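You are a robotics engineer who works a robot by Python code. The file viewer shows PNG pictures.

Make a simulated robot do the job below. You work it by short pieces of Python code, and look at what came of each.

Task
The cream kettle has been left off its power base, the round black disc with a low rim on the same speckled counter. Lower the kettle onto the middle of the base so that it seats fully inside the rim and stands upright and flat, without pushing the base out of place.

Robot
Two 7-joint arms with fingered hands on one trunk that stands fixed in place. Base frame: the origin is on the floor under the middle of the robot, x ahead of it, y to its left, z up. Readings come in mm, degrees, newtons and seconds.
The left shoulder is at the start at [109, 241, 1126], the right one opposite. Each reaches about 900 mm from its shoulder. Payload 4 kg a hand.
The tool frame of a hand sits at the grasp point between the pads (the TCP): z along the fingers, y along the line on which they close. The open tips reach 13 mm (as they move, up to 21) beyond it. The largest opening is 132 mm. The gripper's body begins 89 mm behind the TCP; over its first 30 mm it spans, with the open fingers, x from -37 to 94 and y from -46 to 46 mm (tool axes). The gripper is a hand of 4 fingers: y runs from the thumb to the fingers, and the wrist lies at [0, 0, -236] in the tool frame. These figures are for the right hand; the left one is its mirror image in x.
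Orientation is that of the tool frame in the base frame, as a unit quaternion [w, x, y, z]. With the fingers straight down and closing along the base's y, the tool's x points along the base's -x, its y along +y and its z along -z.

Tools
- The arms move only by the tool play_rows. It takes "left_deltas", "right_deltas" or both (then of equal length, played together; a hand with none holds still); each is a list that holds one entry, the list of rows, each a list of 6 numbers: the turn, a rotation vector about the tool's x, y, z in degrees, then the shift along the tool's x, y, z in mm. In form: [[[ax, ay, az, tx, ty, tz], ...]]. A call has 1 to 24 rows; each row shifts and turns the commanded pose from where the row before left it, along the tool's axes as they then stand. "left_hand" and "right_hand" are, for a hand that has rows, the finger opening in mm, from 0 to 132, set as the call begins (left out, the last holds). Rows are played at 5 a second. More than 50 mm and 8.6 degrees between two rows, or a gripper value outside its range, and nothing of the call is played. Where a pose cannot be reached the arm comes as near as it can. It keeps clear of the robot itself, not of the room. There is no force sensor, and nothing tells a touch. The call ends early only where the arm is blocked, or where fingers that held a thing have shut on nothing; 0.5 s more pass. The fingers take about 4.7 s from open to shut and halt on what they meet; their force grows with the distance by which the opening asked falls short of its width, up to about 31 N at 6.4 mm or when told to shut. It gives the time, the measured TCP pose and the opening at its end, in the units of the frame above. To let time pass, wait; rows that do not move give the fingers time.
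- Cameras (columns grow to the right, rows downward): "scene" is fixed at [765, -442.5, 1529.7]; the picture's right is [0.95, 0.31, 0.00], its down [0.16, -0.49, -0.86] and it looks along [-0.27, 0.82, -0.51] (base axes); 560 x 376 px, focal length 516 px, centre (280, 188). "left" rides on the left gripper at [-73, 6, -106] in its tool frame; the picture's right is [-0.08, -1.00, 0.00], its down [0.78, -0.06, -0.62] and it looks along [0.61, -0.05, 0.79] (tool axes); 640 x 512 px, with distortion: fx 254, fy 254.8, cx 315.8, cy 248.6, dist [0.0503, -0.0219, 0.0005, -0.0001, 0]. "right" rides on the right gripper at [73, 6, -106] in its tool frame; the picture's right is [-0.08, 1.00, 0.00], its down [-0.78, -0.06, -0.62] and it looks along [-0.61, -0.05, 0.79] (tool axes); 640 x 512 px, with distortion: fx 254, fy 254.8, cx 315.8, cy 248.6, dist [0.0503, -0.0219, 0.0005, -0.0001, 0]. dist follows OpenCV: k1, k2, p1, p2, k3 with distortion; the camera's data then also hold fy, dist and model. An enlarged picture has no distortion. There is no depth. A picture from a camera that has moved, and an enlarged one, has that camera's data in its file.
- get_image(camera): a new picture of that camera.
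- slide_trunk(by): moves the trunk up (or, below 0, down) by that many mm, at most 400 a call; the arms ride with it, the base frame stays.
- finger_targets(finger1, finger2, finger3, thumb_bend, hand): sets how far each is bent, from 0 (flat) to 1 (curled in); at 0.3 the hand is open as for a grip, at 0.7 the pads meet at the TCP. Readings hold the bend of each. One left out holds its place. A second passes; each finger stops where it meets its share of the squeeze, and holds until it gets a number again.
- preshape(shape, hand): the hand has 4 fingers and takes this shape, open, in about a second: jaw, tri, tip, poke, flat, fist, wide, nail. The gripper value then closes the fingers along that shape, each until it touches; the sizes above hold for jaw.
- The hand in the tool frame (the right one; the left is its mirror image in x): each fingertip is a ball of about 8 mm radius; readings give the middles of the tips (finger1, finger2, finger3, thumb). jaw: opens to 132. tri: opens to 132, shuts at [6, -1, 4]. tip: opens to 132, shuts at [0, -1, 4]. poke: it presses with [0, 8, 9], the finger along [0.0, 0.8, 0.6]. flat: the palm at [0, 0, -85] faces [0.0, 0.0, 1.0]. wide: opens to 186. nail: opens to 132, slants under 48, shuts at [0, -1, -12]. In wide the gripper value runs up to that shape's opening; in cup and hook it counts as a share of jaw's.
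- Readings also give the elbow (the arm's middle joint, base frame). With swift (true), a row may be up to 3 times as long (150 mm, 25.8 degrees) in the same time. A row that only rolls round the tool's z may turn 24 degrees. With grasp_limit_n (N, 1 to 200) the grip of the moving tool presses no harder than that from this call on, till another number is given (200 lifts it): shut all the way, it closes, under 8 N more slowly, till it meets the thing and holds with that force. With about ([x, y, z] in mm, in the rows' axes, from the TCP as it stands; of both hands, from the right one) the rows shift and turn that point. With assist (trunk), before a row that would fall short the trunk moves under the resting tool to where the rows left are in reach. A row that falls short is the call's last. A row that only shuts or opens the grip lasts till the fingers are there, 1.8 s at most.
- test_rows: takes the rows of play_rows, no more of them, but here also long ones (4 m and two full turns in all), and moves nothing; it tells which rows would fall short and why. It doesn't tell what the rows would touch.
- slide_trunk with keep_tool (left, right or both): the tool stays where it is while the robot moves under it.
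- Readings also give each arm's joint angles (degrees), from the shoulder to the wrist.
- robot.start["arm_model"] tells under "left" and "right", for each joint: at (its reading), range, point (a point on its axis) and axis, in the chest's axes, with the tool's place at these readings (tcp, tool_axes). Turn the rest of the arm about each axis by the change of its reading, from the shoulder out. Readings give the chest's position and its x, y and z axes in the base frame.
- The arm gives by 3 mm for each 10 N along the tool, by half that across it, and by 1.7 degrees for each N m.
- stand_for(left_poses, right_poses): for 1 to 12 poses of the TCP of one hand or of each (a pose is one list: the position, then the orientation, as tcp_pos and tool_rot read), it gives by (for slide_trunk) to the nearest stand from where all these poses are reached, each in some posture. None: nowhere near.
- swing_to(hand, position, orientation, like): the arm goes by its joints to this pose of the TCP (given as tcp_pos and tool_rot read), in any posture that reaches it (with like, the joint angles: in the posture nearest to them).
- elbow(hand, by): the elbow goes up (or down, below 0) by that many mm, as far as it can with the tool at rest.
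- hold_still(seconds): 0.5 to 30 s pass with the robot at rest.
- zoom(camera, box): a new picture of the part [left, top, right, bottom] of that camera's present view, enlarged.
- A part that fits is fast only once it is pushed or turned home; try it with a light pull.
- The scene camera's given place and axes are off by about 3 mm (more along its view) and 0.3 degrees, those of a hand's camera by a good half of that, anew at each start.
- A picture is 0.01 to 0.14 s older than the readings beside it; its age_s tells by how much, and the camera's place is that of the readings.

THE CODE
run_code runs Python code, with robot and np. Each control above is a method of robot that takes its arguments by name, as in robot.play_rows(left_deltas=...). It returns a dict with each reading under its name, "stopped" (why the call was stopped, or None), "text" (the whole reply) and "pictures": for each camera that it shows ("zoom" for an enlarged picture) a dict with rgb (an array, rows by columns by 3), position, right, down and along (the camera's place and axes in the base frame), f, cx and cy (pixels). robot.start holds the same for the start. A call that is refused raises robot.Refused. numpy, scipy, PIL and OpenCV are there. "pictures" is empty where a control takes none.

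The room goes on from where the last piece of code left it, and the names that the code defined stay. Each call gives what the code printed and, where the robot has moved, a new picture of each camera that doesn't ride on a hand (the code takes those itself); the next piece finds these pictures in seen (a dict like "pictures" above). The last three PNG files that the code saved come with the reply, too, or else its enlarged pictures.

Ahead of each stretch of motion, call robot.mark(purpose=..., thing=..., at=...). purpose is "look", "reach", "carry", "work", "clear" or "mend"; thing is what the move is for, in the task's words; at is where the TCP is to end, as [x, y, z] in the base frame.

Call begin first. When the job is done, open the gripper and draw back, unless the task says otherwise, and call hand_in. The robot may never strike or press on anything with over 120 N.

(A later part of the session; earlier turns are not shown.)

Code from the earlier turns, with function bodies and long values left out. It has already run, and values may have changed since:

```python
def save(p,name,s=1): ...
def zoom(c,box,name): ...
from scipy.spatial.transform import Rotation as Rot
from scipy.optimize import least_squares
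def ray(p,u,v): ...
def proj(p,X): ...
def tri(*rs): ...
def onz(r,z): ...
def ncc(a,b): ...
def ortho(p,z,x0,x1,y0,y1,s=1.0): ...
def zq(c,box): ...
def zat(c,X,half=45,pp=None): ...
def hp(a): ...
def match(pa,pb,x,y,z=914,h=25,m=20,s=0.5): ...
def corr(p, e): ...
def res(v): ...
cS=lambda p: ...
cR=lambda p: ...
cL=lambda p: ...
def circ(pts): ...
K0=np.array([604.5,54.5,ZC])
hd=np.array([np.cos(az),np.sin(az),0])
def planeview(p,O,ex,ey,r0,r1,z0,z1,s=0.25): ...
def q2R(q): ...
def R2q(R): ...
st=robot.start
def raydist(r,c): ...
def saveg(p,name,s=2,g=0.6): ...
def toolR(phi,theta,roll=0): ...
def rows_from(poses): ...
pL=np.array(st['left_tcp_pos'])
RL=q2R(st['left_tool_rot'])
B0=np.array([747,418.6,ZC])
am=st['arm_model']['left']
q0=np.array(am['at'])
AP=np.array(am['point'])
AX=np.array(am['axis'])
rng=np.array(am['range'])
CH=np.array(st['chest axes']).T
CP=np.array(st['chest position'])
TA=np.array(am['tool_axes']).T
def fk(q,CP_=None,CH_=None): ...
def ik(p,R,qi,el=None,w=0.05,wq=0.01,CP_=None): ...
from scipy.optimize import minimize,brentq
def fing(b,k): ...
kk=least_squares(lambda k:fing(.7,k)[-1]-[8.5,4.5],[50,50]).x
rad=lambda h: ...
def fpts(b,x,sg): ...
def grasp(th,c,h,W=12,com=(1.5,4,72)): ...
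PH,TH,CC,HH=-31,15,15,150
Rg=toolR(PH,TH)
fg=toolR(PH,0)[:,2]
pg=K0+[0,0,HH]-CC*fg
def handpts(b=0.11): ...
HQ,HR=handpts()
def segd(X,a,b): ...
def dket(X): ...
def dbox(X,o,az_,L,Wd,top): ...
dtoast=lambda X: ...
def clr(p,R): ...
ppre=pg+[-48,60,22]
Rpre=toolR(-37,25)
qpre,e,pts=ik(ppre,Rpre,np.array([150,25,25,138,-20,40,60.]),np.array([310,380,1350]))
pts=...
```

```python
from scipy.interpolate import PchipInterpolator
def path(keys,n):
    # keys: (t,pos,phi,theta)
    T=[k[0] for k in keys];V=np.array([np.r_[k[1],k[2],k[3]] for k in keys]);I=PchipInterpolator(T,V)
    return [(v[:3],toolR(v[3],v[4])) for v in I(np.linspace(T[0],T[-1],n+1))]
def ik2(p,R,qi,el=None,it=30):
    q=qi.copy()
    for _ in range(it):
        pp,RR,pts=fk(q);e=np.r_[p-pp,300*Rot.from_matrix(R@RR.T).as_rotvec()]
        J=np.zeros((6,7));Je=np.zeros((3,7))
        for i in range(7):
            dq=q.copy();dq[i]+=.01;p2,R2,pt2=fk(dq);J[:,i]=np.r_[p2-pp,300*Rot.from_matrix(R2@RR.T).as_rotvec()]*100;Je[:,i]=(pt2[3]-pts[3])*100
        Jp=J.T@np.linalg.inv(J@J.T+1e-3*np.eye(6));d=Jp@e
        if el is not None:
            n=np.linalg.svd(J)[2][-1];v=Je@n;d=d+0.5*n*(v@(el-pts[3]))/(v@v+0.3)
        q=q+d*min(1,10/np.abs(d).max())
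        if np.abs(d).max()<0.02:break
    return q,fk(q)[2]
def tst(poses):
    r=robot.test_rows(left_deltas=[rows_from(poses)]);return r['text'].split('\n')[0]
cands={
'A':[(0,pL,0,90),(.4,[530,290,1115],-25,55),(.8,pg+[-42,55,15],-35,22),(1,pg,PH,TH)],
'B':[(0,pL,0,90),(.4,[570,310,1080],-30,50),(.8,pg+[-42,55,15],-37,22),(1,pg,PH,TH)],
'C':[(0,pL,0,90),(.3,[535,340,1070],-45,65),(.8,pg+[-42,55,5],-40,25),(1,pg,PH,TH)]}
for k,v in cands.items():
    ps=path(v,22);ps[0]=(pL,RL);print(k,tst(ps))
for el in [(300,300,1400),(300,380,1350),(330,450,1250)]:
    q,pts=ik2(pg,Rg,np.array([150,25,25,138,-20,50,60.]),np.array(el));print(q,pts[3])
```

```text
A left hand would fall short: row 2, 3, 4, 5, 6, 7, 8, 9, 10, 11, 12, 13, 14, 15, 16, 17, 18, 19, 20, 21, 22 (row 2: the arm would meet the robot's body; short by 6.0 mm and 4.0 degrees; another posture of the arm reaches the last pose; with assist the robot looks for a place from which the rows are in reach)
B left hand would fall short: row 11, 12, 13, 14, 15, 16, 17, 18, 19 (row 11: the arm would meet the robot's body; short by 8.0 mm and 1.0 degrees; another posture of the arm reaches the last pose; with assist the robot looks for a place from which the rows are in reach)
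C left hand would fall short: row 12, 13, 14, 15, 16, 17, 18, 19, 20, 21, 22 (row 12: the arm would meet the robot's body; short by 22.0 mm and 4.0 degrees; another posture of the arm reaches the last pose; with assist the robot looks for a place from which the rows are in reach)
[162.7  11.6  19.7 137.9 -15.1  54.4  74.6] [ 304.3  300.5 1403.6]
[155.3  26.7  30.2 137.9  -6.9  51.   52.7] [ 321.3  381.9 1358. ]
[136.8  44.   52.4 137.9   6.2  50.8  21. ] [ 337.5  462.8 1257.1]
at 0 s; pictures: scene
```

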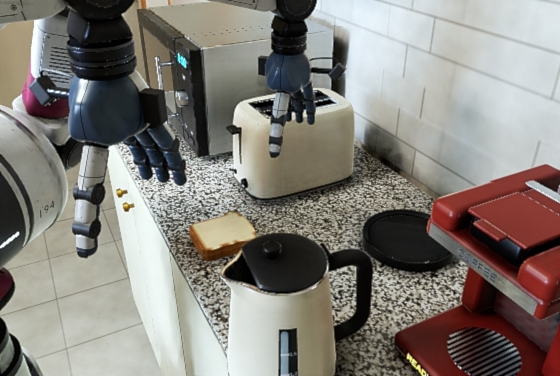

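```python
def simq(ps,q=None,show=True):
    q=(q0 if q is None else q).copy();out=[]
    for i,(p,R) in enumerate(ps):
        q,pts=ik2(p,R,q);out.append((q,pts))
        if show:print(i,p,q.round(),pts[3].round(),clr(p,R))
    return out
ps=path(cands['B'],22);_=simq(ps)
cands={
'D':[(0,pL,0,90),(.4,[600,300,1080],-35,45),(.8,pg+[-40,60,15],-45,22),(1,pg,PH,TH)],
'E':[(0,pL,0,90),(.4,[570,280,1040],-45,55),(.8,pg+[-40,60,0],-45,22),(1,pg,PH,TH)],
'F':[(0,pL,0,90),(.4,[600,320,1100],-15,45),(.8,pg+[-40,60,25],-35,30),(1,pg,PH,TH)]}
for k,v in cands.items():
    ps=path(v,22);ps[0]=(pL,RL);print(k,tst(ps))
```

```text
0 [ 510.2  383.2 1133.9] [169. -13. -40.  95.  26. -75.  48.] [ 269.  184. 1426.] (177, 38, 491)
1 [ 521.3  380.6 1124.9] [171. -12. -38.  98.  28. -68.  43.] [ 259.  187. 1432.] (173, 42, 477)
2 [ 531.6  376.  1116.2] [173. -11. -36. 102.  30. -62.  37.] [ 249.  195. 1438.] (169, 53, 464)
3 [ 541.1  369.6 1108. ] [175.  -8. -33. 105.  33. -56.  32.] [ 239.  207. 1443.] (164, 68, 451)
4 [ 549.5  361.7 1100.4] [177.  -6. -30. 108.  35. -51.  26.] [ 230.  224. 1449.] (158, 84, 439)
5 [ 556.8  352.5 1093.7] [179.  -2. -27. 110.  37. -46.  21.] [ 221.  243. 1452.] (152, 93, 427)
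6 [ 562.6  342.3 1088.1] [180.   2. -24. 113.  39. -41.  15.] [ 212.  266. 1454.] (144, 96, 416)
7 [ 566.8  331.2 1083.8] [182.   6. -22. 115.  41. -36.  10.] [ 203.  290. 1454.] (137, 95, 405)
8 [ 569.4  319.6 1081. ] [183.  11. -19. 118.  43. -32.   5.] [ 194.  315. 1452.] (129, 92, 394)
9 [ 570.   307.5 1079.9] [185.  15. -17. 120.  45. -28.   1.] [ 184.  340. 1448.] (120, 92, 382)
10 [ 569.   291.6 1079.5] [186.  20. -14. 123.  47. -23.  -3.] [ 175.  367. 1441.] (110, 96, 368)
11 [ 566.8  271.3 1079.2] [188.  26. -10. 126.  49. -16.  -7.] [ 167.  396. 1429.] (97, 97, 353)
12 [ 563.9  247.9 1079. ] [188.  33.  -5. 130.  50.  -9. -11.] [ 163.  430. 1410.] (83, 101, 336)
13 [ 560.5  222.5 1078.8] [187.  42.   2. 133.  51.   0. -15.] [ 165.  469. 1379.] (70, 106, 319)
14 [ 557.1  196.5 1078.7] [183.  51.  11. 136.  49.  10. -16.] [ 178.  503. 1340.] (60, 115, 304)
15 [ 553.9  171.2 1078.5] [175.  57.  22. 139.  44.  19. -14.] [ 197.  524. 1303.] (54, 127, 291)
16 [ 551.4  147.7 1078.2] [165.  60.  32. 141.  37.  25.  -9.] [ 218.  531. 1278.] (52, 141, 280)
17 [ 549.9  127.4 1077.8] [157.  60.  40. 142.  30.  30.  -3.] [ 238.  529. 1265.] (52, 155, 273)
18 [ 550.2  111.1 1077.1] [151.  59.  46. 143.  24.  34.   2.] [ 256.  524. 1257.] (53, 167, 269)
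19 [ 555.6   96.9 1074.9] [145.  56.  50. 143.  18.  38.   6.] [ 277.  515. 1251.] (45, 179, 269)
20 [ 565.5   83.9 1071.3] [140.  53.  53. 142.  14.  43.  11.] [ 299.  502. 1246.] (35, 193, 275)
21 [ 578.1   72.3 1067. ] [136.  50.  55. 140.  10.  47.  14.] [ 320.  487. 1242.] (25, 208, 284)
22 [ 591.6   62.2 1062.5] [133.  46.  57. 138.   8.  51.  16.] [ 339.  471. 1239.] (15, 224, 295)
D left hand would fall short: row 15, 16, 17, 18, 19, 20, 21, 22 (row 15: the arm would meet the robot's body; short by 10.0 mm and 1.0 degrees; another posture of the arm reaches the last pose; with assist the robot looks for a place from which the rows are in reach)
E left hand would fall short: row 21, 22 (row 21: the arm would meet the robot's body; short by 11.0 mm and 3.0 degrees; another posture of the arm reaches the last pose; with assist the robot looks for a place from which the rows are in reach)
F left hand would fall short: row 4, 5, 6, 7, 8, 9, 10, 11, 12, 13, 14, 15, 16, 17, 18, 19, 20, 21, 22 (row 4: the arm would meet the robot's body; short by 14.0 mm and 6.0 degrees; another posture of the arm reaches the last pose; with assist the robot looks for a place from which the rows are in reach)
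at 0 s; pictures: scene
```

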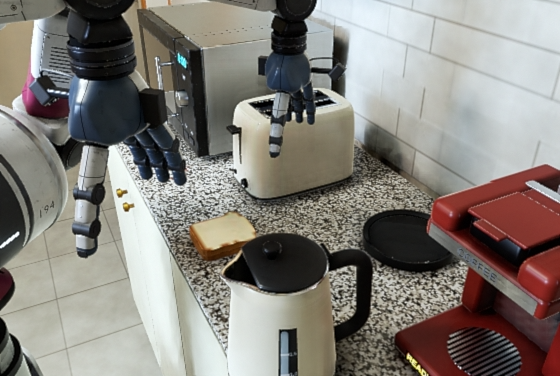

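```python
AXn=AX/np.linalg.norm(AX,axis=1)[:,None]
def fkj(q):
    R=np.eye(3);t=np.zeros(3);pts=[];ax=[]
    Rs=Rot.from_rotvec(AXn*np.radians(q-q0)[:,None]).as_matrix()
    for i in range(7):
        pts.append(R@AP[i]+t);ax.append(R@AXn[i]);t=t+R@(AP[i]-Rs[i]@AP[i]);R=R@Rs[i]
    p=CH@(R@np.array(am['tcp'])+t)+CP;pts=np.array(pts)@CH.T+CP;ax=np.array(ax)@CH.T
    return p,CH@R@TA,pts,np.vstack([np.cross(ax,p-pts).T,300*ax.T])*np.pi/180
def ik3(p,R,q):
    q=q.copy()
    for _ in range(25):
        pp,RR,pts,J=fkj(q);e=np.r_[p-pp,300*Rot.from_matrix(R@RR.T).as_rotvec()]
        if np.linalg.norm(e)<0.2:break
        d=J.T@np.linalg.solve(J@J.T+1e-2*np.eye(6),e)
        bad=((q>=rng[:,1]-1)&(d>0))|((q<=rng[:,0]+1)&(d<0))
        if bad.any(): J[:,bad]=0;d=J.T@np.linalg.solve(J@J.T+1e-2*np.eye(6),e)
        q=np.clip(q+d*min(1,5/np.abs(d).max()),rng[:,0]+.9,rng[:,1]-.9)
    return q,pts,np.linalg.norm(e)
def simq(ps,q=None,show=True):
    q=(q0 if q is None else q).copy();out=[]
    for i,(p,R) in enumerate(ps):
        q,pts,e=ik3(p,R,q);out.append((q,pts,e))
        if show:print(i,p,q.round(),pts[3].round(),round(e),clr(p,R),round(((HQ@R.T+p)[:,2]-HR).min()))
    return out
for k in 'DE':
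    o=simq(path(cands[k],22),show=False);print(k,[int(x[1][3][1]) for x in o])
cands={
'G':[(0,pL,0,90),(.35,[560,300,1030],-50,65),(.8,pg+[-35,65,-5],-55,25),(1,pg,PH,TH)],
'H':[(0,pL,0,90),(.35,[570,270,1035],-60,60),(.8,pg+[-35,65,0],-50,22),(1,pg,PH,TH)],
'I':[(0,pL,0,90),(.35,[560,280,1020],-25,65),(.8,pg+[-40,60,-5],-40,25),(1,pg,PH,TH)]}
for k,v in cands.items():
    ps=path(v,22);ps[0]=(pL,RL);o=simq(ps,show=False);print(k,[int(x[1][3][1]) for x in o],tst(ps))
```

```text
D [183, 176, 172, 173, 178, 186, 196, 207, 215, 219, 216, 209, 198, 184, 168, 151, 135, 123, 121, 119, 116, 113, 110]
E [183, 176, 174, 176, 184, 195, 208, 220, 226, 224, 217, 207, 197, 186, 176, 168, 161, 157, 152, 141, 126, 113, 110]
G [183, 181, 183, 191, 203, 219, 234, 243, 242, 236, 230, 225, 222, 219, 218, 219, 223, 225, 226, 218, 201, 173, 138] every row is in reach
H [183, 174, 173, 183, 200, 221, 242, 259, 272, 267, 261, 255, 248, 243, 237, 232, 228, 223, 217, 205, 186, 162, 134] every row is in reach
I [183, 177, 173, 171, 171, 172, 171, 166, 155, 142, 130, 125, 125, 125, 124, 123, 122, 121, 119, 117, 115, 113, 110] left hand would fall short: row 9, 10, 11, 12, 13, 14, 15, 16, 17, 18, 19 (row 9: the arm would meet the robot's body; short by 15.0 mm and 4.0 degrees; another posture of the arm reaches the last pose; with assist the robot looks for a place from which the rows are in reach)
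at 0 s; pictures: scene
```

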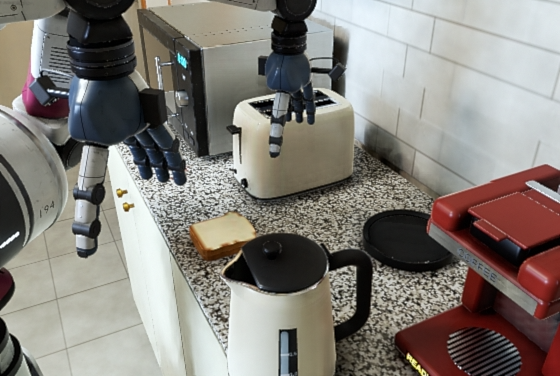

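```python
cands['J']=[(0,pL,0,90),(.35,[565,280,1035],-55,62),(.8,pg+[-36,56,-3],-46,21),(1,pg,PH,TH)]
ps=path(cands['J'],22);ps[0]=(pL,RL);o=simq(ps);print(tst(ps))
rw=np.array(rows_from(ps));print(np.linalg.norm(rw[:,:3],axis=1),np.linalg.norm(rw[:,3:],axis=1))
def kpose(K,phi,c=CC): return (K+[0,0,HH]-c*toolR(phi,0)[:,2],toolR(phi,TH))
PH2=12
seq=[kpose(K0+[0,0,40],PH)]+[kpose(K0+(B0-K0)*t+[0,0,45],PH+(PH2-PH)*t) for t in np.linspace(0,1,7)[1:]]+[kpose(B0+[0,0,14],PH2),kpose(B0+[0,0,24],PH2,130)]
print(tst(ps[::2]+seq));_=simq(seq,o[-1][0])
```

```text
0 [ 510.2  383.2 1133.9] [169. -13. -40.  95.  26. -75.  48.] [ 268.  183. 1426.] 0 (177, 38, 491) 1138
1 [ 520.8  370.9 1114.5] [169. -14. -38.  99.  30. -69.  37.] [ 268.  178. 1425.] 0 (169, 52, 476) 1118
2 [ 531.   358.3 1095.9] [169. -14. -36. 102.  34. -65.  25.] [ 268.  177. 1425.] 0 (166, 80, 463) 1097
3 [ 540.6  345.3 1078.7] [169. -12. -34. 104.  37. -61.  14.] [ 269.  185. 1426.] 0 (163, 106, 454) 1079
4 [ 549.   332.  1063.5] [169. -10. -31. 106.  40. -58.   4.] [ 271.  198. 1427.] 0 (160, 114, 448) 1062
5 [ 556.1  318.4 1050.9] [169.  -7. -28. 106.  42. -56.  -4.] [ 273.  216. 1428.] 0 (155, 124, 444) 1048
6 [ 561.3  304.5 1041.6] [169.  -3. -25. 107.  43. -54. -10.] [ 273.  235. 1429.] 0 (143, 124, 441) 1037
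7 [ 564.3  290.2 1036.2] [169.  -1. -24. 108.  46. -53. -15.] [ 274.  246. 1428.] 0 (134, 125, 436) 1029
8 [ 565.   275.6 1035.1] [169.  -1. -23. 110.  52. -53. -20.] [ 274.  245. 1429.] 0 (128, 124, 427) 1027
9 [ 564.6  260.1 1036. ] [169.  -3. -24. 113.  59. -54. -26.] [ 274.  238. 1429.] 0 (122, 120, 415) 1025
10 [ 563.7  243.8 1037.9] [169.  -4. -25. 116.  67. -56. -31.] [ 274.  231. 1429.] 0 (111, 113, 402) 1025
11 [ 562.6  226.9 1040.6] [169.  -5. -25. 119.  75. -58. -37.] [ 274.  224. 1428.] 0 (100, 104, 388) 1026
12 [ 561.2  209.7 1043.8] [169.  -6. -24. 122.  82. -60. -42.] [ 274.  218. 1428.] 0 (89, 97, 372) 1027
13 [ 559.8  192.3 1047.2] [169.  -7. -23. 126.  89. -62. -47.] [ 274.  213. 1427.] 0 (80, 94, 357) 1028
14 [ 558.5  175.2 1050.7] [169.  -7. -22. 129.  96. -64. -52.] [ 273.  211. 1427.] 0 (72, 94, 341) 1030
15 [ 557.2  158.4 1053.9] [169.  -7. -19. 132. 103. -66. -56.] [ 274.  208. 1427.] 0 (65, 99, 327) 1031
16 [ 556.3  142.2 1056.7] [169.  -8. -17. 134. 110. -67. -60.] [ 274.  205. 1426.] 0 (60, 108, 314) 1032
17 [ 555.7  126.9 1058.7] [169.  -8. -14. 136. 116. -68. -63.] [ 275.  200. 1425.] 0 (57, 120, 303) 1033
18 [ 556.1  112.6 1059.9] [169.  -9. -11. 138. 122. -69. -66.] [ 275.  192. 1424.] 0 (54, 135, 294) 1034
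19 [ 560.9   99.2 1060.8] [169. -11.  -7. 139. 129. -70. -67.] [ 275.  180. 1421.] 0 (48, 153, 289) 1034
20 [ 569.6   86.3 1061.6] [169. -13.  -4. 139. 138. -69. -68.] [ 275.  163. 1418.] 0 (37, 175, 287) 1034
21 [ 580.3   74.1 1062.2] [169. -16.   0. 139. 147. -68. -68.] [ 272.  144. 1414.] 0 (26, 198, 289) 1035
22 [ 591.6   62.2 1062.5] [169. -18.   5. 138. 156. -66. -70.] [ 268.  130. 1411.] 0 (15, 224, 295) 1035
every row is in reach
[11.1 10.9 10.2  9.2  8.   6.4  4.9  3.9  4.3  4.6  4.9  4.9  4.9  4.7
  4.3  3.8  3.2  2.7  3.2  3.8  4.2  4.3] [25.3 24.7 23.6 21.9 19.8 17.6 15.6 14.7 15.5 16.4 17.1 17.6 17.7 17.6
 17.1 16.4 15.5 14.3 14.3 15.5 16.4 16.4]
left hand would fall short: row 12, 13, 14, 15, 16, 17 (row 12: joint 1, 5 at its end (1 is at the shoulder); short by 10.0 mm and 0.0 degrees; another posture of the arm reaches the last pose; with assist the robot looks for a place from which the rows are in reach)
0 [ 591.6   62.2 1102.5] [ 169.   12.   19.  137.  163.  -48. -102.] [ 272.  306. 1423.] 7 (5, 228, 297) 1075
1 [ 614.5  121.2 1107.5] [ 169.   17.   14.  136.  163.  -48. -104.] [ 270.  336. 1416.] 14 (-16, 196, 302) 1080
2 [ 637.6  180.2 1107.5] [ 169.   16.    7.  133.  163.  -49. -100.] [ 270.  334. 1416.] 17 (-16, 165, 314) 1080
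3 [ 661.   239.  1107.5] [169. -12. -14. 130. 154. -55. -62.] [ 272.  175. 1422.] 0 (19, 138, 333) 1080
4 [ 684.5  297.8 1107.5] [166. -10. -19. 125. 156. -51. -61.] [ 291.  192. 1415.] 0 (57, 116, 357) 1080
5 [ 708.3  356.7 1107.5] [162.  -8. -23. 119. 159. -47. -60.] [ 310.  208. 1404.] 0 (106, 102, 388) 1080
6 [ 732.3  415.5 1107.5] [157.  -5. -27. 111. 162. -42. -60.] [ 331.  223. 1389.] 0 (169, 97, 423) 1080
7 [ 732.3  415.5 1076.5] [150. -11. -32. 112. 163. -48. -52.] [ 359.  194. 1358.] 0 (167, 89, 421) 1049
8 [ 619.8  391.6 1086.5] [160. -16. -32. 136. 162. -60. -54.] [ 310.  162. 1394.] 0 (154, 59, 307) 1059
at 0 s; pictures: scene
```

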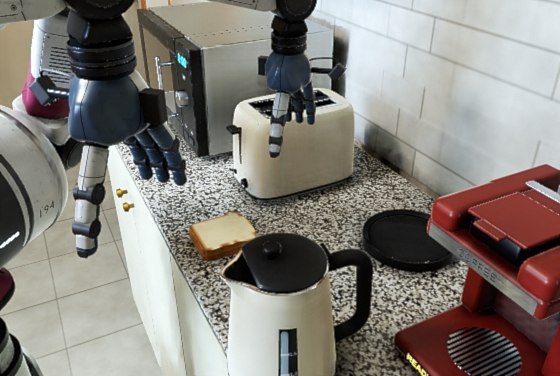

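```python
def clrf(p,R):
    X=HQ@R.T+p;return (dket(X)-HR).min(),(dtoast(X)-HR).min(),(X[:,2]-HR).min()
def plan(qend,zmin,n=12):
    T=np.linspace(0,1,n+1)[:,None]
    def Q(v):
        a=v[:7];b=v[7:14];return q0+(qend-q0)*T+4*T*(1-T)*a+10*T*(1-T)*(1-2*T)*b
    def r(v):
        qs=Q(v);o=list((np.diff(qs,axis=0)).ravel());pp=[]
        for q in qs:
            p,R,pts,J=fkj(q);a,b,c=clrf(p,R);pp.append(p)
            o+=[3*max(0,42-a),3*max(0,36-b),2*max(0,zmin-c),30*max(0,q[0]-169.1),30*max(0,q[3]-142),2*max(0,180-pts[3][1])]
        return np.array(o+list(0.3*np.diff(pp,axis=0).ravel()))
    s=least_squares(r,np.zeros(14),max_nfev=60);return s.x
def jpath(qend,v,n):
    T=np.linspace(0,1,n+1)[:,None];return q0+(qend-q0)*T+4*T*(1-T)*v[:7]+10*T*(1-T)*(1-2*T)*v[7:]
ppre=pg+[-32,48,-3];Rpre=toolR(-40,19)
qpre,pts=ik2(ppre,Rpre,np.array([150,25,25,138,-20,50,60.]),np.array([300,380,1350]));print(qpre,pts[3],clr(ppre,Rpre))
for zmin in (990,1020):
    v=plan(qpre,zmin);qs=jpath(qpre,v,14)
    ps=[fk(q)[:2] for q in qs];ps[0]=(pL,RL);ps.append((pg,Rg))
    o=simq(ps);print(tst(ps+seq))
    print([ (round(np.degrees(np.arctan2(R[1,2],R[0,2]))),round(np.degrees(np.arcsin(-R[2,2]))),round(np.degrees(np.arcsin(R[2,1])))) for p,R in ps])
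```

```text
[168.1  29.   11.6 140.6 -36.1  38.6  73.5] [ 263.5  402.5 1388.6] (46, 151, 281)
0 [ 510.2  383.2 1133.9] [169. -13. -40.  95.  26. -75.  48.] [ 268.  183. 1426.] 0 (177, 38, 491) 1138
1 [ 548.9  368.6 1111.7] [166. -14. -37.  95.  30. -69.  49.] [ 283.  178. 1417.] 0 (149, 63, 492) 1114
2 [ 575.4  353.  1088.3] [164. -14. -34.  95.  33. -63.  47.] [ 292.  177. 1411.] 0 (128, 93, 490) 1091
3 [ 591.4  336.5 1065.9] [164. -13. -31.  97.  36. -57.  44.] [ 297.  180. 1408.] 0 (109, 119, 484) 1066
4 [ 599.5  319.3 1045.2] [164. -12. -27.  99.  38. -52.  39.] [ 299.  185. 1408.] 0 (92, 142, 474) 1043
5 [ 602.   301.1 1027.1] [164. -10. -23. 103.  40. -47.  32.] [ 297.  194. 1411.] 0 (78, 153, 460) 1023
6 [ 600.7  281.6 1012.3] [166.  -7. -18. 106.  42. -41.  25.] [ 292.  209. 1416.] 0 (65, 158, 444) 1007
7 [ 597.1  260.4 1001.4] [167.  -3. -13. 111.  43. -34.  16.] [ 285.  230. 1422.] 0 (56, 165, 426) 996
8 [592.1 237.3 994.8] [169.   3.  -8. 115.  45. -26.   7.] [ 276.  263. 1427.] 0 (49, 158, 406) 989
9 [586.2 212.5 993.1] [169.  -1.  -9. 120.  69. -29. -20.] [ 275.  240. 1428.] 0 (44, 150, 384) 988
10 [579.5 186.6 996.5] [169.  -6. -11. 124.  89. -36. -41.] [ 275.  212. 1427.] 0 (42, 146, 362) 989
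11 [ 572.5  160.9 1005. ] [169. -10. -12. 129. 103. -45. -54.] [ 274.  186. 1424.] 0 (41, 144, 340) 994
12 [ 565.8  137.5 1018.6] [169. -13. -12. 133. 114. -55. -61.] [ 272.  168. 1420.] 0 (43, 144, 318) 1006
13 [ 560.8  119.4 1036.9] [169. -15. -11. 137. 123. -64. -64.] [ 272.  159. 1418.] 0 (45, 147, 298) 1022
14 [ 559.6  110.2 1059.5] [169. -13.  -9. 141. 131. -70. -66.] [ 273.  170. 1421.] 0 (46, 151, 281) 1033
15 [ 591.6   62.2 1062.5] [169. -22.   3. 138. 156. -68. -66.] [ 265.  111. 1404.] 1 (15, 224, 295) 1035
left hand would fall short: row 15, 16, 17, 18, 19, 20 (row 15: the arm would meet the robot's body; short by 38.0 mm and 6.0 degrees; another posture of the arm reaches the last pose; with assist the robot looks for a place from which the rows are in reach)
[(0, 90, 0), (12, 86, 1), (3, 82, 1), (-6, 80, 0), (-13, 77, 0), (-20, 75, -1), (-26, 71, -1), (-30, 67, 0), (-34, 63, 1), (-37, 57, 3), (-39, 51, 5), (-41, 44, 6), (-42, 36, 6), (-42, 28, 4), (-40, 19, 0), (-31, 15, 0)]
0 [ 510.2  383.2 1133.9] [169. -13. -40.  95.  26. -75.  48.] [ 268.  183. 1426.] 0 (177, 38, 491) 1138
1 [ 534.   358.3 1111. ] [166. -13. -35.  93.  26. -73.  43.] [ 283.  181. 1417.] 0 (150, 69, 497) 1115
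2 [ 552.2  334.1 1088.5] [165. -13. -31.  93.  27. -70.  38.] [ 292.  182. 1412.] 0 (129, 109, 498) 1091
3 [ 565.2  309.5 1068.8] [164. -12. -27.  94.  28. -66.  33.] [ 295.  184. 1410.] 0 (111, 147, 494) 1068
4 [ 574.   284.5 1052.7] [165. -11. -22.  96.  30. -62.  27.] [ 294.  188. 1412.] 0 (95, 172, 485) 1049
5 [ 579.7  259.5 1040.4] [166.  -9. -18. 100.  32. -56.  22.] [ 289.  196. 1416.] 0 (81, 187, 472) 1035
6 [ 582.8  234.5 1032.1] [168.  -7. -14. 104.  35. -50.  15.] [ 281.  209. 1423.] 0 (68, 196, 456) 1025
7 [ 583.7  209.8 1027.4] [169.  -7. -12. 108.  44. -45.   4.] [ 275.  208. 1426.] 0 (53, 199, 437) 1020
8 [ 582.7  185.8 1026.1] [169. -13. -15. 113.  63. -48. -13.] [ 272.  172. 1422.] 0 (43, 192, 415) 1019
9 [ 579.9  163.1 1027.6] [169. -18. -18. 118.  80. -52. -27.] [ 269.  144. 1415.] 0 (41, 182, 392) 1021
10 [ 575.6  142.6 1031.3] [169. -22. -19. 123.  93. -57. -38.] [ 266.  122. 1409.] 0 (41, 172, 367) 1024
11 [ 570.4  125.4 1036.7] [169. -22. -17. 128. 104. -61. -47.] [ 266.  121. 1408.] 3 (42, 165, 343) 1027
12 [ 565.1  113.1 1043.1] [169. -22. -16. 133. 115. -65. -53.] [ 266.  120. 1408.] 3 (45, 159, 320) 1030
13 [ 561.1  107.5 1050.5] [169. -22. -14. 137. 124. -71. -57.] [ 266.  120. 1408.] 0 (47, 155, 299) 1031
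14 [ 559.6  110.2 1059.5] [168. -20. -12. 141. 132. -76. -61.] [ 275.  133. 1408.] 0 (46, 151, 281) 1033
15 [ 591.6   62.2 1062.5] [169. -22.   3. 138. 156. -68. -66.] [ 265.  111. 1404.] 1 (15, 224, 295) 1035
left hand would fall short: row 9, 10, 11, 12, 13, 14, 15, 16, 17, 18, 19, 20, 21 (row 9: the arm would meet the robot's body; short by 7.0 mm and 2.0 degrees; another posture of the arm reaches the last pose; with assist the robot looks for a place from which the rows are in reach)
[(0, 90, 0), (-179, 89, 0), (-120, 89, -1), (-74, 87, -2), (-61, 83, -3), (-56, 79, -3), (-53, 74, -3), (-51, 68, -1), (-49, 61, 1), (-48, 54, 3), (-47, 47, 4), (-46, 40, 5), (-45, 33, 4), (-43, 26, 3), (-40, 19, 0), (-31, 15, 0)]
at 0 s; pictures: scene
```

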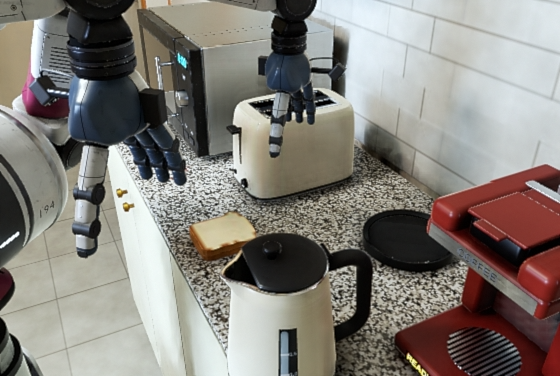

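```python
def sh(ps,dz): return [(p-[0,0,dz],R) for p,R in ps]
for dz in (120,180):
    p0=pL+[0,0,dz]
    cs={
    'A':[(0,p0,0,90),(.4,[540,290,1070+.45*dz],-25,55),(.8,pg+[-52,50,10],-35,20),(1,pg,PH,TH)],
    'B':[(0,p0,0,90),(.4,[570,310,1080+.4*dz],-25,48),(.8,pg+[-48,55,10],-37,20),(1,pg,PH,TH)],
    'C':[(0,p0,0,90),(.4,[560,310,1060+.3*dz],-20,52),(.8,pg+[-48,55,5],-35,20),(1,pg,PH,TH)],
    'D':[(0,p0,0,90),(.4,[580,340,1080+.4*dz],-20,42),(.8,pg+[-48,65,5],-37,17),(1,pg,PH,TH)]}
    for k,v in cs.items():
        ps=sh(path(v,15),dz);ps[0]=(pL,RL);ps+=sh(seq,dz);o=simq(ps,show=False)
        print(dz,k,o[15][0].round(),o[15][1][3].round(),o[-2][0].round(),o[-2][1][3].round(),tst(ps)[:150])
```

```text
120 A [144. -18.   3. 133. 163. -81. -82.] [ 374.  134. 1318.] [143.  17. -13. 108. 163. -56. -83.] [ 370.  369. 1310.] left hand would fall short: row 2, 3, 4, 5, 6, 7, 8, 9, 10, 11, 12, 13, 14, 15, 16, 17, 18, 19, 20, 21, 22, 23, 24 (row 2: the arm would meet the robo
120 B [143.  -7.   9. 133. 161. -77. -94.] [ 389.  197. 1321.] [143.  19. -12. 108. 163. -55. -85.] [ 383.  337. 1311.] left hand would fall short: row 20, 21, 22, 23, 24 (row 20: joint 5 at its end (1 is at the shoulder); short by 45.0 mm and 6.0 degrees; another postu
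120 C [143.  -7.   9. 133. 161. -78. -94.] [ 388.  196. 1321.] [142.  16. -14. 108. 163. -56. -82.] [ 373.  363. 1310.] left hand would fall short: row 20, 21, 22, 23, 24 (row 20: joint 5 at its end (1 is at the shoulder); short by 48.0 mm and 6.0 degrees; another postu
120 D [142.  -3.  11. 133. 160. -76. -98.] [ 392.  217. 1320.] [143.  17. -13. 108. 163. -56. -83.] [ 369.  370. 1310.] left hand would fall short: row 20, 21, 22, 23, 24 (row 20: joint 5 at its end (1 is at the shoulder); short by 48.0 mm and 6.0 degrees; another postu
180 A [131.  -6.   8. 128. 160. -82. -98.] [ 423.  201. 1260.] [ 114.   59.   42.  104.  163.  -54. -141.] [ 295.  531. 1132.] left hand would fall short: row 20, 21, 22, 23, 24 (row 20: joint 5 at its end (1 is at the shoulder); short by 12.0 mm and 2.0 degrees; another postu
180 B [ 130.    2.   13.  128.  158.  -79. -106.] [ 428.  244. 1254.] [ 114.   60.   43.  104.  163.  -54. -142.] [ 293.  532. 1130.] left hand would fall short: row 20, 21, 22, 23, 24 (row 20: joint 5 at its end (1 is at the shoulder); short by 14.0 mm and 2.0 degrees; another postu
180 C [ 130.    0.   12.  128.  158.  -80. -104.] [ 427.  236. 1255.] [ 114.   59.   42.  104.  163.  -54. -141.] [ 295.  531. 1132.] left hand would fall short: row 20, 21, 22, 23, 24 (row 20: joint 5 at its end (1 is at the shoulder); short by 9.0 mm and 1.0 degrees; another postur
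180 D [ 129.    3.   14.  128.  158.  -79. -108.] [ 429.  254. 1251.] [ 110.   62.   49.  104.  163.  -53. -145.] [ 299.  528. 1138.] left hand would fall short: row 20, 21, 22, 23, 24 (row 20: joint 5 at its end (1 is at the shoulder); short by 13.0 mm and 2.0 degrees; another postu
at 0 s; pictures: scene
```

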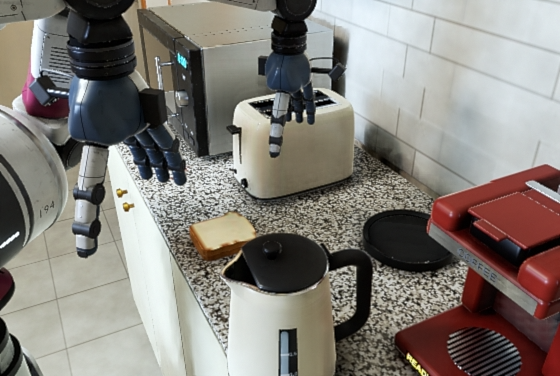

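```python
def swingeval(dz,p,R,el,show=False,qs=None):
    q,pts=ik2(p-[0,0,dz],R,np.array([145,25,25,135,-15,55,60.]),np.array(el))
    o=[]
    for t in np.linspace(0,1,21):
        pp,RR,pt,J=fkj(q0+(q-q0)*t);pp=pp+[0,0,dz];o.append(np.r_[clrf(pp,RR),pp[2]])
        if show and round(t*20)%2==0:print(round(t,2),pp,RR[:,2],np.round(o[-1]),pt[3]+[0,0,dz])
    return q.round(),(pts[3]+[0,0,dz]).round(),np.min(o,0).round()
for dz in (0,100,150,200):
    for off,ph,th in [((-55,40,10),-33,17),((-55,55,40),-35,25),((-20,170,60),-40,25),((0,200,110),-35,25)]:
        print(dz,off,round(pg[2]+off[2]),*swingeval(dz,pg+off,toolR(ph,th),[330,390,1330-dz*.4]))
```

```text
0 (-55, 40, 10) 1072 [166.  36.  22. 148. -10.  46.  51.] [ 263.  432. 1369.] [ 30.  25. 930. 933.]
0 (-55, 55, 40) 1102 [176.  43.  25. 144.  17.  25.  27.] [ 210.  468. 1365.] [ 42.  31. 959. 982.]
0 (-20, 170, 60) 1122 [187.  25. -13. 129.  86. -32. -48.] [ 168.  391. 1431.] [  82.   39. 1066. 1101.]
0 (0, 200, 110) 1172 [192.  26. -12. 123.  72. -27. -28.] [ 141.  396. 1433.] [ 102.   39. 1090. 1117.]
100 (-55, 40, 10) 1072 [145.  30.  19. 146. -25.  64.  53.] [ 354.  404. 1405.] [ 41.  30. 938. 952.]
100 (-55, 55, 40) 1102 [159.  35.  18. 146. -15.  42.  49.] [ 292.  433. 1446.] [ 53.  32. 995. 997.]
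100 (-20, 170, 60) 1122 [171.  25. -14. 132. -75.  43. 105.] [ 254.  392. 1500.] [  82.   24. 1052. 1085.]
100 (0, 200, 110) 1172 [178.  24. -16. 128. -80.  37. 117.] [ 216.  388. 1519.] [ 102.   63. 1104. 1142.]
150 (-55, 40, 10) 1072 [134.  29.  19. 142. -30.  70.  52.] [ 386.  397. 1406.] [ 47.  42. 945. 962.]
150 (-55, 55, 40) 1102 [148.  33.  17. 144. -23.  50.  51.] [ 335.  422. 1462.] [  56.   39.  999. 1006.]
150 (-20, 170, 60) 1122 [161.  27. -13. 131. -70.  47.  95.] [ 294.  402. 1518.] [  82.   36. 1054. 1084.]
150 (0, 200, 110) 1172 [170.  25. -16. 129. -73.  42. 106.] [ 256.  395. 1547.] [ 102.   70. 1108. 1141.]
200 (-55, 40, 10) 1072 [123.  28.  19. 136. -34.  73.  51.] [ 407.  393. 1405.] [ 52.  60. 955. 972.]
200 (-55, 55, 40) 1102 [137.  32.  17. 140. -28.  57.  51.] [ 370.  415. 1469.] [  60.   52. 1004. 1013.]
200 (-20, 170, 60) 1122 [151.  29. -10. 128. -67.  51.  88.] [ 330.  411. 1528.] [  82.   49. 1057. 1084.]
200 (0, 200, 110) 1172 [161.  27. -14. 128. -68.  47.  97.] [ 295.  404. 1566.] [ 102.   79. 1111. 1140.]
at 0 s; pictures: none, as the robot has not moved
```

```python
import time
rs=np.random.default_rng(0);found=[];t0=time.time();n=0
def mk(dz,v):
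    return [(0,pL+[0,0,dz],0,90),(.4,v[:3],v[3],v[4]),(.8,pg+v[5:8],v[8],v[9]),(1,pg,PH,TH)]
while time.time()-t0<45:
    dz=rs.choice([0,100,150]);n+=1
    v=np.array([rs.uniform(500,620),rs.uniform(230,390),rs.uniform(1020,1150+dz*.6),rs.uniform(-55,10),rs.uniform(20,70),rs.uniform(-55,-30),rs.uniform(45,90),rs.uniform(-10,40),rs.uniform(-48,-30),rs.uniform(12,32)])
    ps=path(mk(dz,v),15);c=np.min([clrf(*p) for p in ps[:13]],0)
    if c[0]<35 or c[1]<35 or c[2]<990: continue
    o=simq(sh(ps,dz),show=False)
    if o[-1][0][5]>0 and max(x[2] for x in o)<1: found.append((dz,v,c,o[-1][0],o[-1][1][3],min(x[1][3][1] for x in o),max(x[0][3] for x in o)))
print(n,len(found))
for f_ in found[:40]:print(f_[0],f_[1].round(),f_[2].round(),f_[3].round(),f_[4].round(),round(f_[5]),round(f_[6]))
```

```text
2000 124
150 [ 590.  368. 1074.  -46.   54.  -37.   53.   10.  -32.   23.] [  40.   74. 1047.] [100.  46.  62. 131. -18.  55.  16.] [ 364.  471. 1099.] 184 140
150 [ 604.  342. 1085.   -5.   49.  -53.   63.   -6.  -39.   21.] [  53.   89. 1030.] [110.  41.  50. 131. -21.  58.  26.] [ 381.  451. 1140.] 184 138
150 [ 552.  312. 1063.   -4.   63.  -47.   68.   20.  -35.   15.] [  54.   66. 1052.] [114.  38.  45. 131. -22.  60.  31.] [ 389.  437. 1161.] 183 142
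150 [ 513.  256. 1098.  -54.   66.  -49.   57.    9.  -31.   19.] [  52.  128. 1045.] [ 99.  47.  63. 131. -18.  55.  15.] [ 362.  472. 1095.] 171 143
150 [ 619.  367. 1157.  -42.   54.  -36.   48.    9.  -42.   23.] [  50.  111. 1047.] [ 91.  49.  72. 131. -16.  53.   7.] [ 348.  481. 1065.] 184 135
100 [ 592.  233. 1045.  -38.   64.  -47.   67.   -5.  -38.   14.] [  41.  106. 1028.] [109.  47.  61. 135. -10.  55.  14.] [ 361.  474. 1139.] 179 141
150 [ 591.  325. 1139.  -54.   59.  -45.   50.   17.  -41.   24.] [  62.  125. 1055.] [ 91.  49.  72. 131. -16.  53.   7.] [ 348.  481. 1066.] 184 138
150 [ 558.  251. 1088.  -31.   55.  -47.   69.   23.  -34.   18.] [  54.  119. 1058.] [104.  45.  58. 131. -19.  56.  19.] [ 369.  465. 1112.] 171 141
150 [ 575.  316. 1036.  -32.   48.  -31.   80.   14.  -44.   17.] [  52.   47. 1021.] [ 89.  49.  75. 131. -16.  53.   5.] [ 344.  483. 1057.] 184 133
150 [ 527.  368. 1023.  -42.   69.  -41.   51.  -10.  -41.   21.] [  54.   50. 1016.] [ 97.  47.  66. 131. -18.  54.  12.] [ 357.  475. 1085.] 184 135
150 [ 582.  255. 1090.  -52.   70.  -44.   76.    4.  -45.   16.] [  66.   85. 1039.] [ 79.  50.  86. 131. -13.  51.  -3.] [ 328.  486. 1025.] 184 134
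100 [ 600.  305. 1041.  -53.   46.  -49.   74.    5.  -40.   15.] [  63.   36. 1025.] [ 87.  51.  86. 135.  -4.  53.  -5.] [ 337.  490. 1060.] 184 141
150 [ 572.  375. 1099.  -37.   57.  -41.   46.    7.  -48.   18.] [  55.   68. 1043.] [ 74.  50.  91. 131. -12.  50.  -7.] [ 320.  487. 1010.] 184 132
150 [ 590.  292. 1033.  -10.   68.  -39.   56.   17.  -46.   26.] [  39.   87. 1028.] [103.  45.  58. 131. -19.  56.  18.] [ 369.  466. 1110.] 183 134
150 [ 581.  301. 1022.  -51.   54.  -38.   71.    1.  -36.   14.] [  46.   48. 1010.] [ 80.  50.  84. 131. -13.  51.  -2.] [ 330.  486. 1029.] 184 136
150 [ 614.  340. 1154.  -36.   69.  -49.   67.   13.  -40.   19.] [  63.  113. 1049.] [ 98.  47.  64. 131. -18.  55.  14.] [ 360.  474. 1091.] 184 138
150 [ 560.  369. 1039.  -29.   66.  -34.   78.   26.  -48.   21.] [  61.   61. 1032.] [ 88.  49.  76. 131. -15.  53.   4.] [ 342.  483. 1054.] 184 133
150 [ 559.  365. 1040.  -18.   61.  -54.   77.    0.  -42.   12.] [  71.   50. 1029.] [105.  44.  56. 131. -20.  57.  20.] [ 372.  463. 1117.] 184 135
150 [ 615.  293. 1106.  -31.   45.  -37.   65.   12.  -45.   23.] [  55.  103. 1049.] [ 87.  50.  77. 131. -15.  52.   4.] [ 341.  484. 1051.] 184 134
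150 [ 607.  262. 1075.  -31.   69.  -41.   52.   32.  -43.   12.] [  41.  119. 1065.] [ 97.  47.  66. 131. -18.  54.  12.] [ 357.  476. 1085.] 184 136
100 [ 597.  295. 1116.  -50.   64.  -38.   60.   -1.  -38.   15.] [  49.   91. 1034.] [ 96.  50.  76. 135.  -6.  54.   2.] [ 347.  487. 1090.] 184 140
100 [ 576.  245. 1043.  -53.   50.  -36.   67.   10.  -32.   13.] [  39.   82. 1029.] [ 97.  50.  75. 135.  -6.  54.   3.] [ 348.  487. 1093.] 175 142
150 [ 578.  315. 1044.  -27.   68.  -54.   88.   -5.  -34.   15.] [  61.   85. 1028.] [105.  44.  56. 131. -20.  57.  21.] [ 372.  462. 1119.] 184 139
150 [ 534.  239. 1068.  -52.   63.  -46.   85.   15.  -47.   30.] [  71.  123. 1055.] [ 88.  49.  76. 131. -15.  53.   4.] [ 343.  483. 1054.] 169 135
150 [ 587.  235. 1025.  -33.   47.  -34.   88.   -7.  -45.   24.] [  46.   94. 1010.] [ 92.  49.  71. 131. -17.  53.   8.] [ 350.  480. 1070.] 172 132
150 [ 577.  312. 1070.  -44.   67.  -40.   65.   11.  -32.   17.] [  43.  106. 1047.] [102.  46.  60. 131. -19.  56.  17.] [ 367.  468. 1105.] 184 140
150 [ 570.  317. 1136.  -45.   61.  -38.   65.    8.  -47.   29.] [  59.  131. 1048.] [ 87.  50.  77. 131. -15.  52.   3.] [ 341.  484. 1051.] 184 133
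100 [ 573.  241. 1064.  -46.   64.  -43.   79.   26.  -45.   24.] [  66.  107. 1056.] [105.  48.  66. 135.  -8.  55.  10.] [ 356.  480. 1122.] 180 139
100 [ 594.  346. 1034.  -19.   54.  -30.   81.   35.  -42.   22.] [  51.   66. 1023.] [105.  48.  66. 135.  -8.  55.  10.] [ 357.  480. 1123.] 184 138
150 [ 576.  352. 1044.  -15.   56.  -38.   46.   37.  -48.   14.] [  58.   66. 1033.] [101.  46.  61. 131. -19.  56.  16.] [ 365.  469. 1102.] 184 134
150 [ 587.  342. 1021.  -43.   54.  -35.   89.   29.  -43.   19.] [  58.   47. 1009.] [ 89.  49.  75. 131. -16.  53.   5.] [ 344.  482. 1058.] 184 135
100 [ 617.  342. 1051.  -42.   50.  -35.   88.   18.  -44.   17.] [  58.   44. 1036.] [ 98.  50.  74. 135.  -7.  54.   4.] [ 349.  486. 1097.] 184 138
100 [ 579.  304. 1040.   -6.   65.  -45.   60.   -4.  -40.   32.] [  41.   68. 1032.] [117.  43.  52. 135. -12.  57.  23.] [ 371.  459. 1174.] 183 139
150 [ 536.  327. 1067.    3.   67.  -40.   83.   -6.  -36.   27.] [  47.   53. 1033.] [113.  39.  47. 131. -21.  60.  29.] [ 386.  443. 1153.] 182 140
150 [ 576.  257. 1024.  -40.   36.  -53.   61.    4.  -48.   14.] [  69.   43. 1005.] [ 68.  50.  98. 131. -10.  50. -13.] [309. 486. 990.] 172 134
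150 [ 619.  334. 1051.   -5.   61.  -48.   60.   26.  -34.   16.] [  39.   90. 1042.] [112.  40.  47. 131. -21.  59.  29.] [ 386.  444. 1151.] 184 141
150 [ 597.  280. 1083.  -49.   38.  -38.   82.   29.  -34.   13.] [  47.   55. 1061.] [ 64.  50. 103. 131.  -8.  49. -16.] [302. 484. 977.] 180 139
150 [ 601.  256. 1115.  -30.   49.  -39.   71.   16.  -37.   14.] [  44.  108. 1050.] [ 97.  47.  66. 131. -18.  54.  12.] [ 357.  475. 1085.] 176 137
150 [ 615.  242. 1071.  -46.   42.  -53.   51.   10.  -48.   30.] [  47.  120. 1050.] [ 82.  50.  82. 131. -14.  52.  -1.] [ 333.  486. 1035.] 177 136
150 [ 602.  278. 1041.  -29.   42.  -37.   81.   -4.  -46.   31.] [  59.   83. 1024.] [ 91.  49.  72. 131. -16.  53.   7.] [ 348.  481. 1066.] 180 133
at 0 s; pictures: none, as the robot has not moved
```

```python
for dz in (0,120,180):
    for off,ph,th in [((-55,70,60),-35,32),((-55,90,80),-35,25),((-50,110,60),-35,25),((-55,90,60),-30,35),((-60,70,90),-30,30),((-50,130,80),-30,25)]:
        print(dz,off,ph,th,round(pg[2]+off[2]),*swingeval(dz,pg+off,toolR(ph,th),[360,440,1320-dz*.3]))
```

```text
0 (-55, 70, 60) -35 32 1122 [165.  59.  48. 139.  71.  36. -30.] [ 220.  523. 1291.] [  -5.   39.  961. 1001.]
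0 (-55, 90, 80) -35 25 1142 [177.  61.  34. 141.  62.  27. -24.] [ 182.  533. 1294.] [  23.   39.  983. 1022.]
0 (-50, 110, 60) -35 25 1122 [186.  55.  17. 141.  43.  16.  -7.] [ 163.  516. 1327.] [  55.   33.  993. 1028.]
0 (-55, 90, 60) -30 35 1122 [163.  61.  53. 138.  76.  44. -31.] [ 219.  529. 1281.] [ -20.   39.  962. 1001.]
0 (-60, 70, 90) -30 30 1152 [155.  61.  67. 140.  71.  49. -26.] [ 235.  530. 1266.] [-16.  39. 940. 982.]
0 (-50, 130, 80) -30 25 1142 [188.  61.  21. 141.  61.  25. -23.] [ 151.  536. 1301.] [  42.   37. 1011. 1048.]
120 (-55, 70, 60) -35 32 1122 [160.  46.  25. 144.  11.  31.  21.] [ 267.  480. 1438.] [  64.   59. 1009. 1030.]
120 (-55, 90, 80) -35 25 1142 [167.  45.  13. 145. -15.  32.  44.] [ 243.  478. 1458.] [  67.   26. 1028. 1037.]
120 (-50, 110, 60) -35 25 1122 [167.  40.   5. 144. -31.  35.  58.] [ 253.  462. 1469.] [  67.    3. 1027. 1031.]
120 (-55, 90, 60) -30 35 1122 [162.  48.  25. 144.  23.  33.  13.] [ 257.  487. 1438.] [  56.   66. 1018. 1042.]
120 (-60, 70, 90) -30 30 1152 [160.  50.  33. 147.  24.  39.  13.] [ 257.  494. 1427.] [  55.   71. 1016. 1042.]
120 (-50, 130, 80) -30 25 1142 [173.  42.   3. 146. -22.  34.  53.] [ 225.  470. 1477.] [  69.    7. 1048. 1052.]
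180 (-55, 70, 60) -35 32 1122 [149.  41.  21. 142.  -8.  39.  35.] [ 313.  460. 1477.] [  65.   59. 1026. 1037.]
180 (-55, 90, 80) -35 25 1142 [154.  40.  11. 144. -28.  43.  51.] [ 298.  459. 1495.] [  68.   32. 1043. 1047.]
180 (-50, 110, 60) -35 25 1122 [153.  38.   5. 141. -38.  46.  59.] [ 308.  450. 1494.] [  67.   21. 1030. 1040.]
180 (-55, 90, 60) -30 35 1122 [151.  42.  21. 143.   1.  39.  30.] [ 303.  465. 1483.] [  59.   64. 1034. 1047.]
180 (-60, 70, 90) -30 30 1152 [151.  44.  26. 147.   2.  45.  29.] [ 301.  470. 1479.] [  66.   70. 1037. 1051.]
180 (-50, 130, 80) -30 25 1142 [159.  38.   2. 144. -32.  46.  57.] [ 286.  454. 1511.] [  71.   18. 1050. 1060.]
at 0 s; pictures: none, as the robot has not moved
```

```python
dz=170
pre=[(pL-[0,0,dz*t],RL) for t in np.linspace(0,1,6)]
qd=simq(pre,show=False)[-1];print(qd[0],qd[1][3])
cs={
'A':[(0,pL,0,90),(.4,[545,280,1100],-25,58),(.8,pg+[-46,58,5],-36,20),(1,pg,PH,TH)],
'B':[(0,pL,0,90),(.4,[560,290,1090],-25,58),(.8,pg+[-46,58,5],-36,20),(1,pg,PH,TH)],
'C':[(0,pL,0,90),(.4,[550,270,1090],-32,60),(.8,pg+[-44,60,5],-38,21),(1,pg,PH,TH)],
'D':[(0,pL,0,90),(.4,[535,260,1095],-25,60),(.8,pg+[-44,60,5],-38,21),(1,pg,PH,TH)]}
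for k,v in cs.items():
    ps=sh(path(v,14)+seq,dz);o=simq(ps,qd[0],show=False)
    print(k,np.min([clrf(*p) for p in path(v,14)[:12]],0).round(),o[14][0].round(),[int(x[1][3][2]+dz) for x in o[8:]],o[-1][1][3],tst([(pL,RL)]+ps)[:150])
```

```text
[157.7  -9.  -33.1 109.2  34.4 -48.7  41.7] [ 327.1  204.5 1390. ]
A [  54.   38. 1042.] [103.  43.  54. 129. -23.  57.  23.] [1419, 1364, 1328, 1307, 1294, 1284, 1279, 1307, 1312, 1312, 1313, 1313, 1314, 1314, 1302, 1295] [ 223.   566.3 1125.5] every row is in reach
B [  54.   38. 1042.] [102.  43.  55. 129. -23.  57.  22.] [1413, 1359, 1325, 1303, 1291, 1281, 1275, 1303, 1308, 1309, 1310, 1310, 1311, 1311, 1299, 1293] [ 221.7  566.7 1123.4] every row is in reach
C [  55.   38. 1042.] [100.  45.  59. 129. -22.  56.  19.] [1426, 1365, 1324, 1300, 1285, 1273, 1264, 1291, 1297, 1298, 1300, 1301, 1302, 1303, 1291, 1287] [ 218.1  567.8 1117.1] every row is in reach
D [  56.   38. 1042.] [103.  43.  55. 129. -23.  57.  23.] [1434, 1377, 1336, 1312, 1297, 1286, 1278, 1305, 1310, 1311, 1312, 1312, 1313, 1313, 1301, 1294] [ 222.5  566.4 1124.6] every row is in reach
at 0 s; pictures: scene
```

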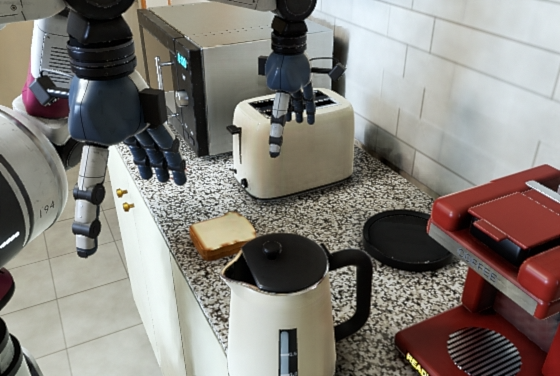

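```python
robot.mark(purpose='reach',thing='cream kettle',at=[float(x) for x in pg])
r=robot.slide_trunk(by=170,keep_tool='left');print(r['text'])
if not r['stopped']:
    r=robot.preshape(shape='wide',hand='left');print(r['text'])
```

```text
time_s: 3.0
left_tcp_pos: [510.2, 380.9, 1134.1]
left_tool_rot: [0.001, -0.001, 1.0, 0.0]
left_grip_width: 132.0
left_shape: jaw
left_bend: [0.3, 0.3, 0.3, 0.3]
left_fingertips: [[-22.6, 73.9, 4.9], [-0.2, 73.1, 5.7], [23.4, 73.9, 5.0], [-0.5, -75.4, 3.1]]
left_joint angles: [138.4, -6.9, -31.5, 96.2, 32.0, -53.4, 48.8]
left_elbow: [298.2, 215.4, 1538.0]
right_tcp_pos: [459.0, -36.6, 1394.2]
right_tool_rot: [0.002, 0.0, 1.0, 0.001]
right_grip_width: 132.0
right_shape: jaw
right_bend: [0.3, 0.3, 0.3, 0.3]
right_fingertips: [[22.9, 74.0, 4.9], [0.4, 73.9, 4.9], [-22.4, 74.4, 5.5], [-0.1, -74.9, 3.9]]
right_joint angles: [156.5, 2.2, 42.5, 74.5, -17.3, -88.8, -50.2]
right_elbow: [208.2, -232.8, 1605.5]
trunk travel left (down, up): [-312.0, 39.0]
chest position: [30.1, -1.2, 1300.1]
chest axes: [[1.0, 0.0, -0.0016], [0.0, 1.0, -0.0002], [0.0016, 0.0002, 1.0]]
time_s: 3.9
left_tcp_pos: [510.0, 381.2, 1135.7]
left_tool_rot: [0.001, 0.0, 1.0, 0.0]
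left_grip_width: 185.3
left_shape: wide
left_bend: [0.03, 0.03, 0.03, 0.0]
left_fingertips: [[-23.3, 101.0, -12.4], [0.3, 100.8, -12.0], [22.7, 101.4, -11.7], [-0.4, -101.6, -15.5]]
left_joint angles: [138.5, -7.0, -31.6, 96.2, 31.9, -53.4, 48.8]
left_elbow: [295.5, 215.5, 1538.4]
right_tcp_pos: [459.1, -36.8, 1394.6]
right_tool_rot: [0.003, 0.0, 1.0, 0.001]
right_grip_width: 132.0
right_shape: jaw
right_bend: [0.3, 0.3, 0.3, 0.3]
right_fingertips: [[22.9, 74.0, 4.9], [0.4, 73.9, 4.9], [-22.4, 74.4, 5.5], [-0.1, -74.9, 3.9]]
right_joint angles: [156.5, 2.2, 42.5, 74.4, -17.3, -88.9, -50.2]
right_elbow: [208.2, -232.8, 1605.5]
trunk travel left (down, up): [-312.0, 39.0]
chest position: [30.1, -1.4, 1300.0]
chest axes: [[1.0, 0.0, -0.0017], [0.0, 1.0, 0.0], [0.0017, 0.0, 1.0]]
at 4 s; pictures: scene
```

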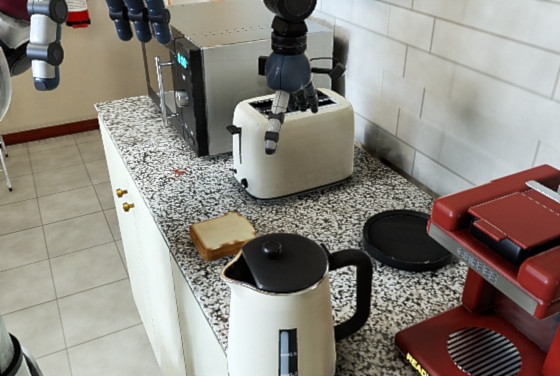

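```python
def upd(r):
    global CP,CH,pL,RL,qL,last
    last=r;CP=np.array(r['chest position']);CH=np.array(r['chest axes']).T;pL=np.array(r['left_tcp_pos']);RL=q2R(r['left_tool_rot']);qL=np.array(r['left_joint angles'])
upd(r);print(fk(qL)[0],pL)
cs={
'A':[(0,pL,0,90),(.45,[545,280,1100],-25,56),(.8,pg+[-50,52,5],-35,21),(1,pg,PH,TH)],
'B':[(0,pL,0,90),(.45,[530,270,1085],-28,56),(.8,pg+[-50,52,5],-36,20),(1,pg,PH,TH)],
'C':[(0,pL,0,90),(.45,[540,260,1080],-35,56),(.8,pg+[-46,58,3],-38,21),(1,pg,PH,TH)],
'D':[(0,pL,0,90),(.45,[520,250,1090],-28,56),(.8,pg+[-52,55,5],-36,21),(1,pg,PH,TH)]}
for k,v in cs.items():
    ps=path(v,15)+seq;ps[0]=(pL,RL);o=simq(ps,qL,show=False)
    print(k,np.min([clrf(*p) for p in path(v,15)[:13]],0).round(),o[15][0].round(),[int(x[1][3][2]) for x in o[8:]],o[-1][1][3],tst(ps)[:150])
```

```text
[ 510.6  380.2 1134.9] [ 510.   381.2 1135.7]
A [  56.   40. 1042.] [ 88.  42.  60. 118. -22.  47.  23.] [1489, 1425, 1368, 1328, 1304, 1290, 1279, 1274, 1302, 1307, 1308, 1308, 1309, 1309, 1308, 1293, 1296] [ 203.   548.6 1296.3] every row is in reach
B [  59.   40. 1041.] [ 87.  42.  61. 118. -21.  47.  22.] [1475, 1412, 1356, 1319, 1297, 1285, 1275, 1271, 1299, 1303, 1305, 1305, 1306, 1306, 1306, 1291, 1294] [ 201.8  549.1 1294. ] every row is in reach
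C [  57.   40. 1040.] [ 82.  44.  67. 118. -20.  46.  16.] [1473, 1410, 1351, 1309, 1284, 1269, 1257, 1250, 1277, 1282, 1284, 1286, 1287, 1288, 1288, 1274, 1279] [ 194.4  552.  1279.2] every row is in reach
D [  61.   40. 1042.] [ 89.  42.  59. 118. -22.  48.  23.] [1481, 1421, 1368, 1329, 1307, 1293, 1282, 1276, 1304, 1309, 1310, 1311, 1311, 1311, 1311, 1295, 1298] [ 203.9  548.1 1298.1] every row is in reach
at 4 s; pictures: scene
```

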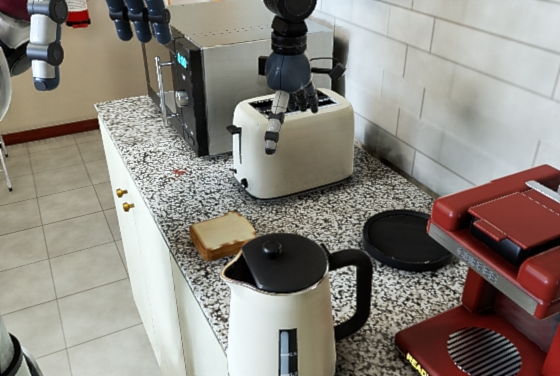

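```python
APP=path(cs['D'],20);APP[0]=(pL,RL);rw=rows_from(APP);print(np.linalg.norm(np.array(rw)[:,:3],axis=1))
def brief(r):
    print(r['stopped'],{k:r[k] for k in r if k.startswith('left') or k in('time_s','chest position')})
r=robot.play_rows(left_deltas=[rw[:16]]);upd(r);brief(r);print(APP[16][0],np.degrees(Rot.from_matrix(RL.T@APP[16][1]).as_rotvec()))
P1={}
for c in ['left','right']:
    P1[c]=robot.get_image(camera=c)['pictures'][c];save(P1[c],c+'.png',2)
```

```text
[5.1 5.2 5.1 5.1 5.  4.9 4.8 4.7 4.7 5.1 5.8 6.1 6.  5.4 4.4 3.  2.2 2.1
 2.1 2.1]
None {'time_s': 7.6, 'left_tcp_pos': [540.9, 117.5, 1066.1], 'left_tool_rot': [0.54, 0.254, 0.783, -0.175], 'left_grip_width': 185.6, 'left_shape': 'wide', 'left_bend': [0.02, 0.02, 0.02, 0.0], 'left_fingertips': [[-23.6, 101.7, -12.1], [-0.7, 102.0, -12.2], [22.8, 102.3, -12.6], [-0.2, -103.0, -16.1]], 'left_joint angles': [97.3, 54.6, 51.3, 127.9, -20.0, 37.3, 19.3], 'left_elbow': [270.1, 508.8, 1308.9], "left joints allow a turn about the tool's z of": [240.0, -240.0], 'chest position': [30.2, -1.4, 1300.1]}
[ 539.6  117.2 1067.5] [0.1 0.2 0. ]
at 8 s; pictures: scene, left.png, right.png
```

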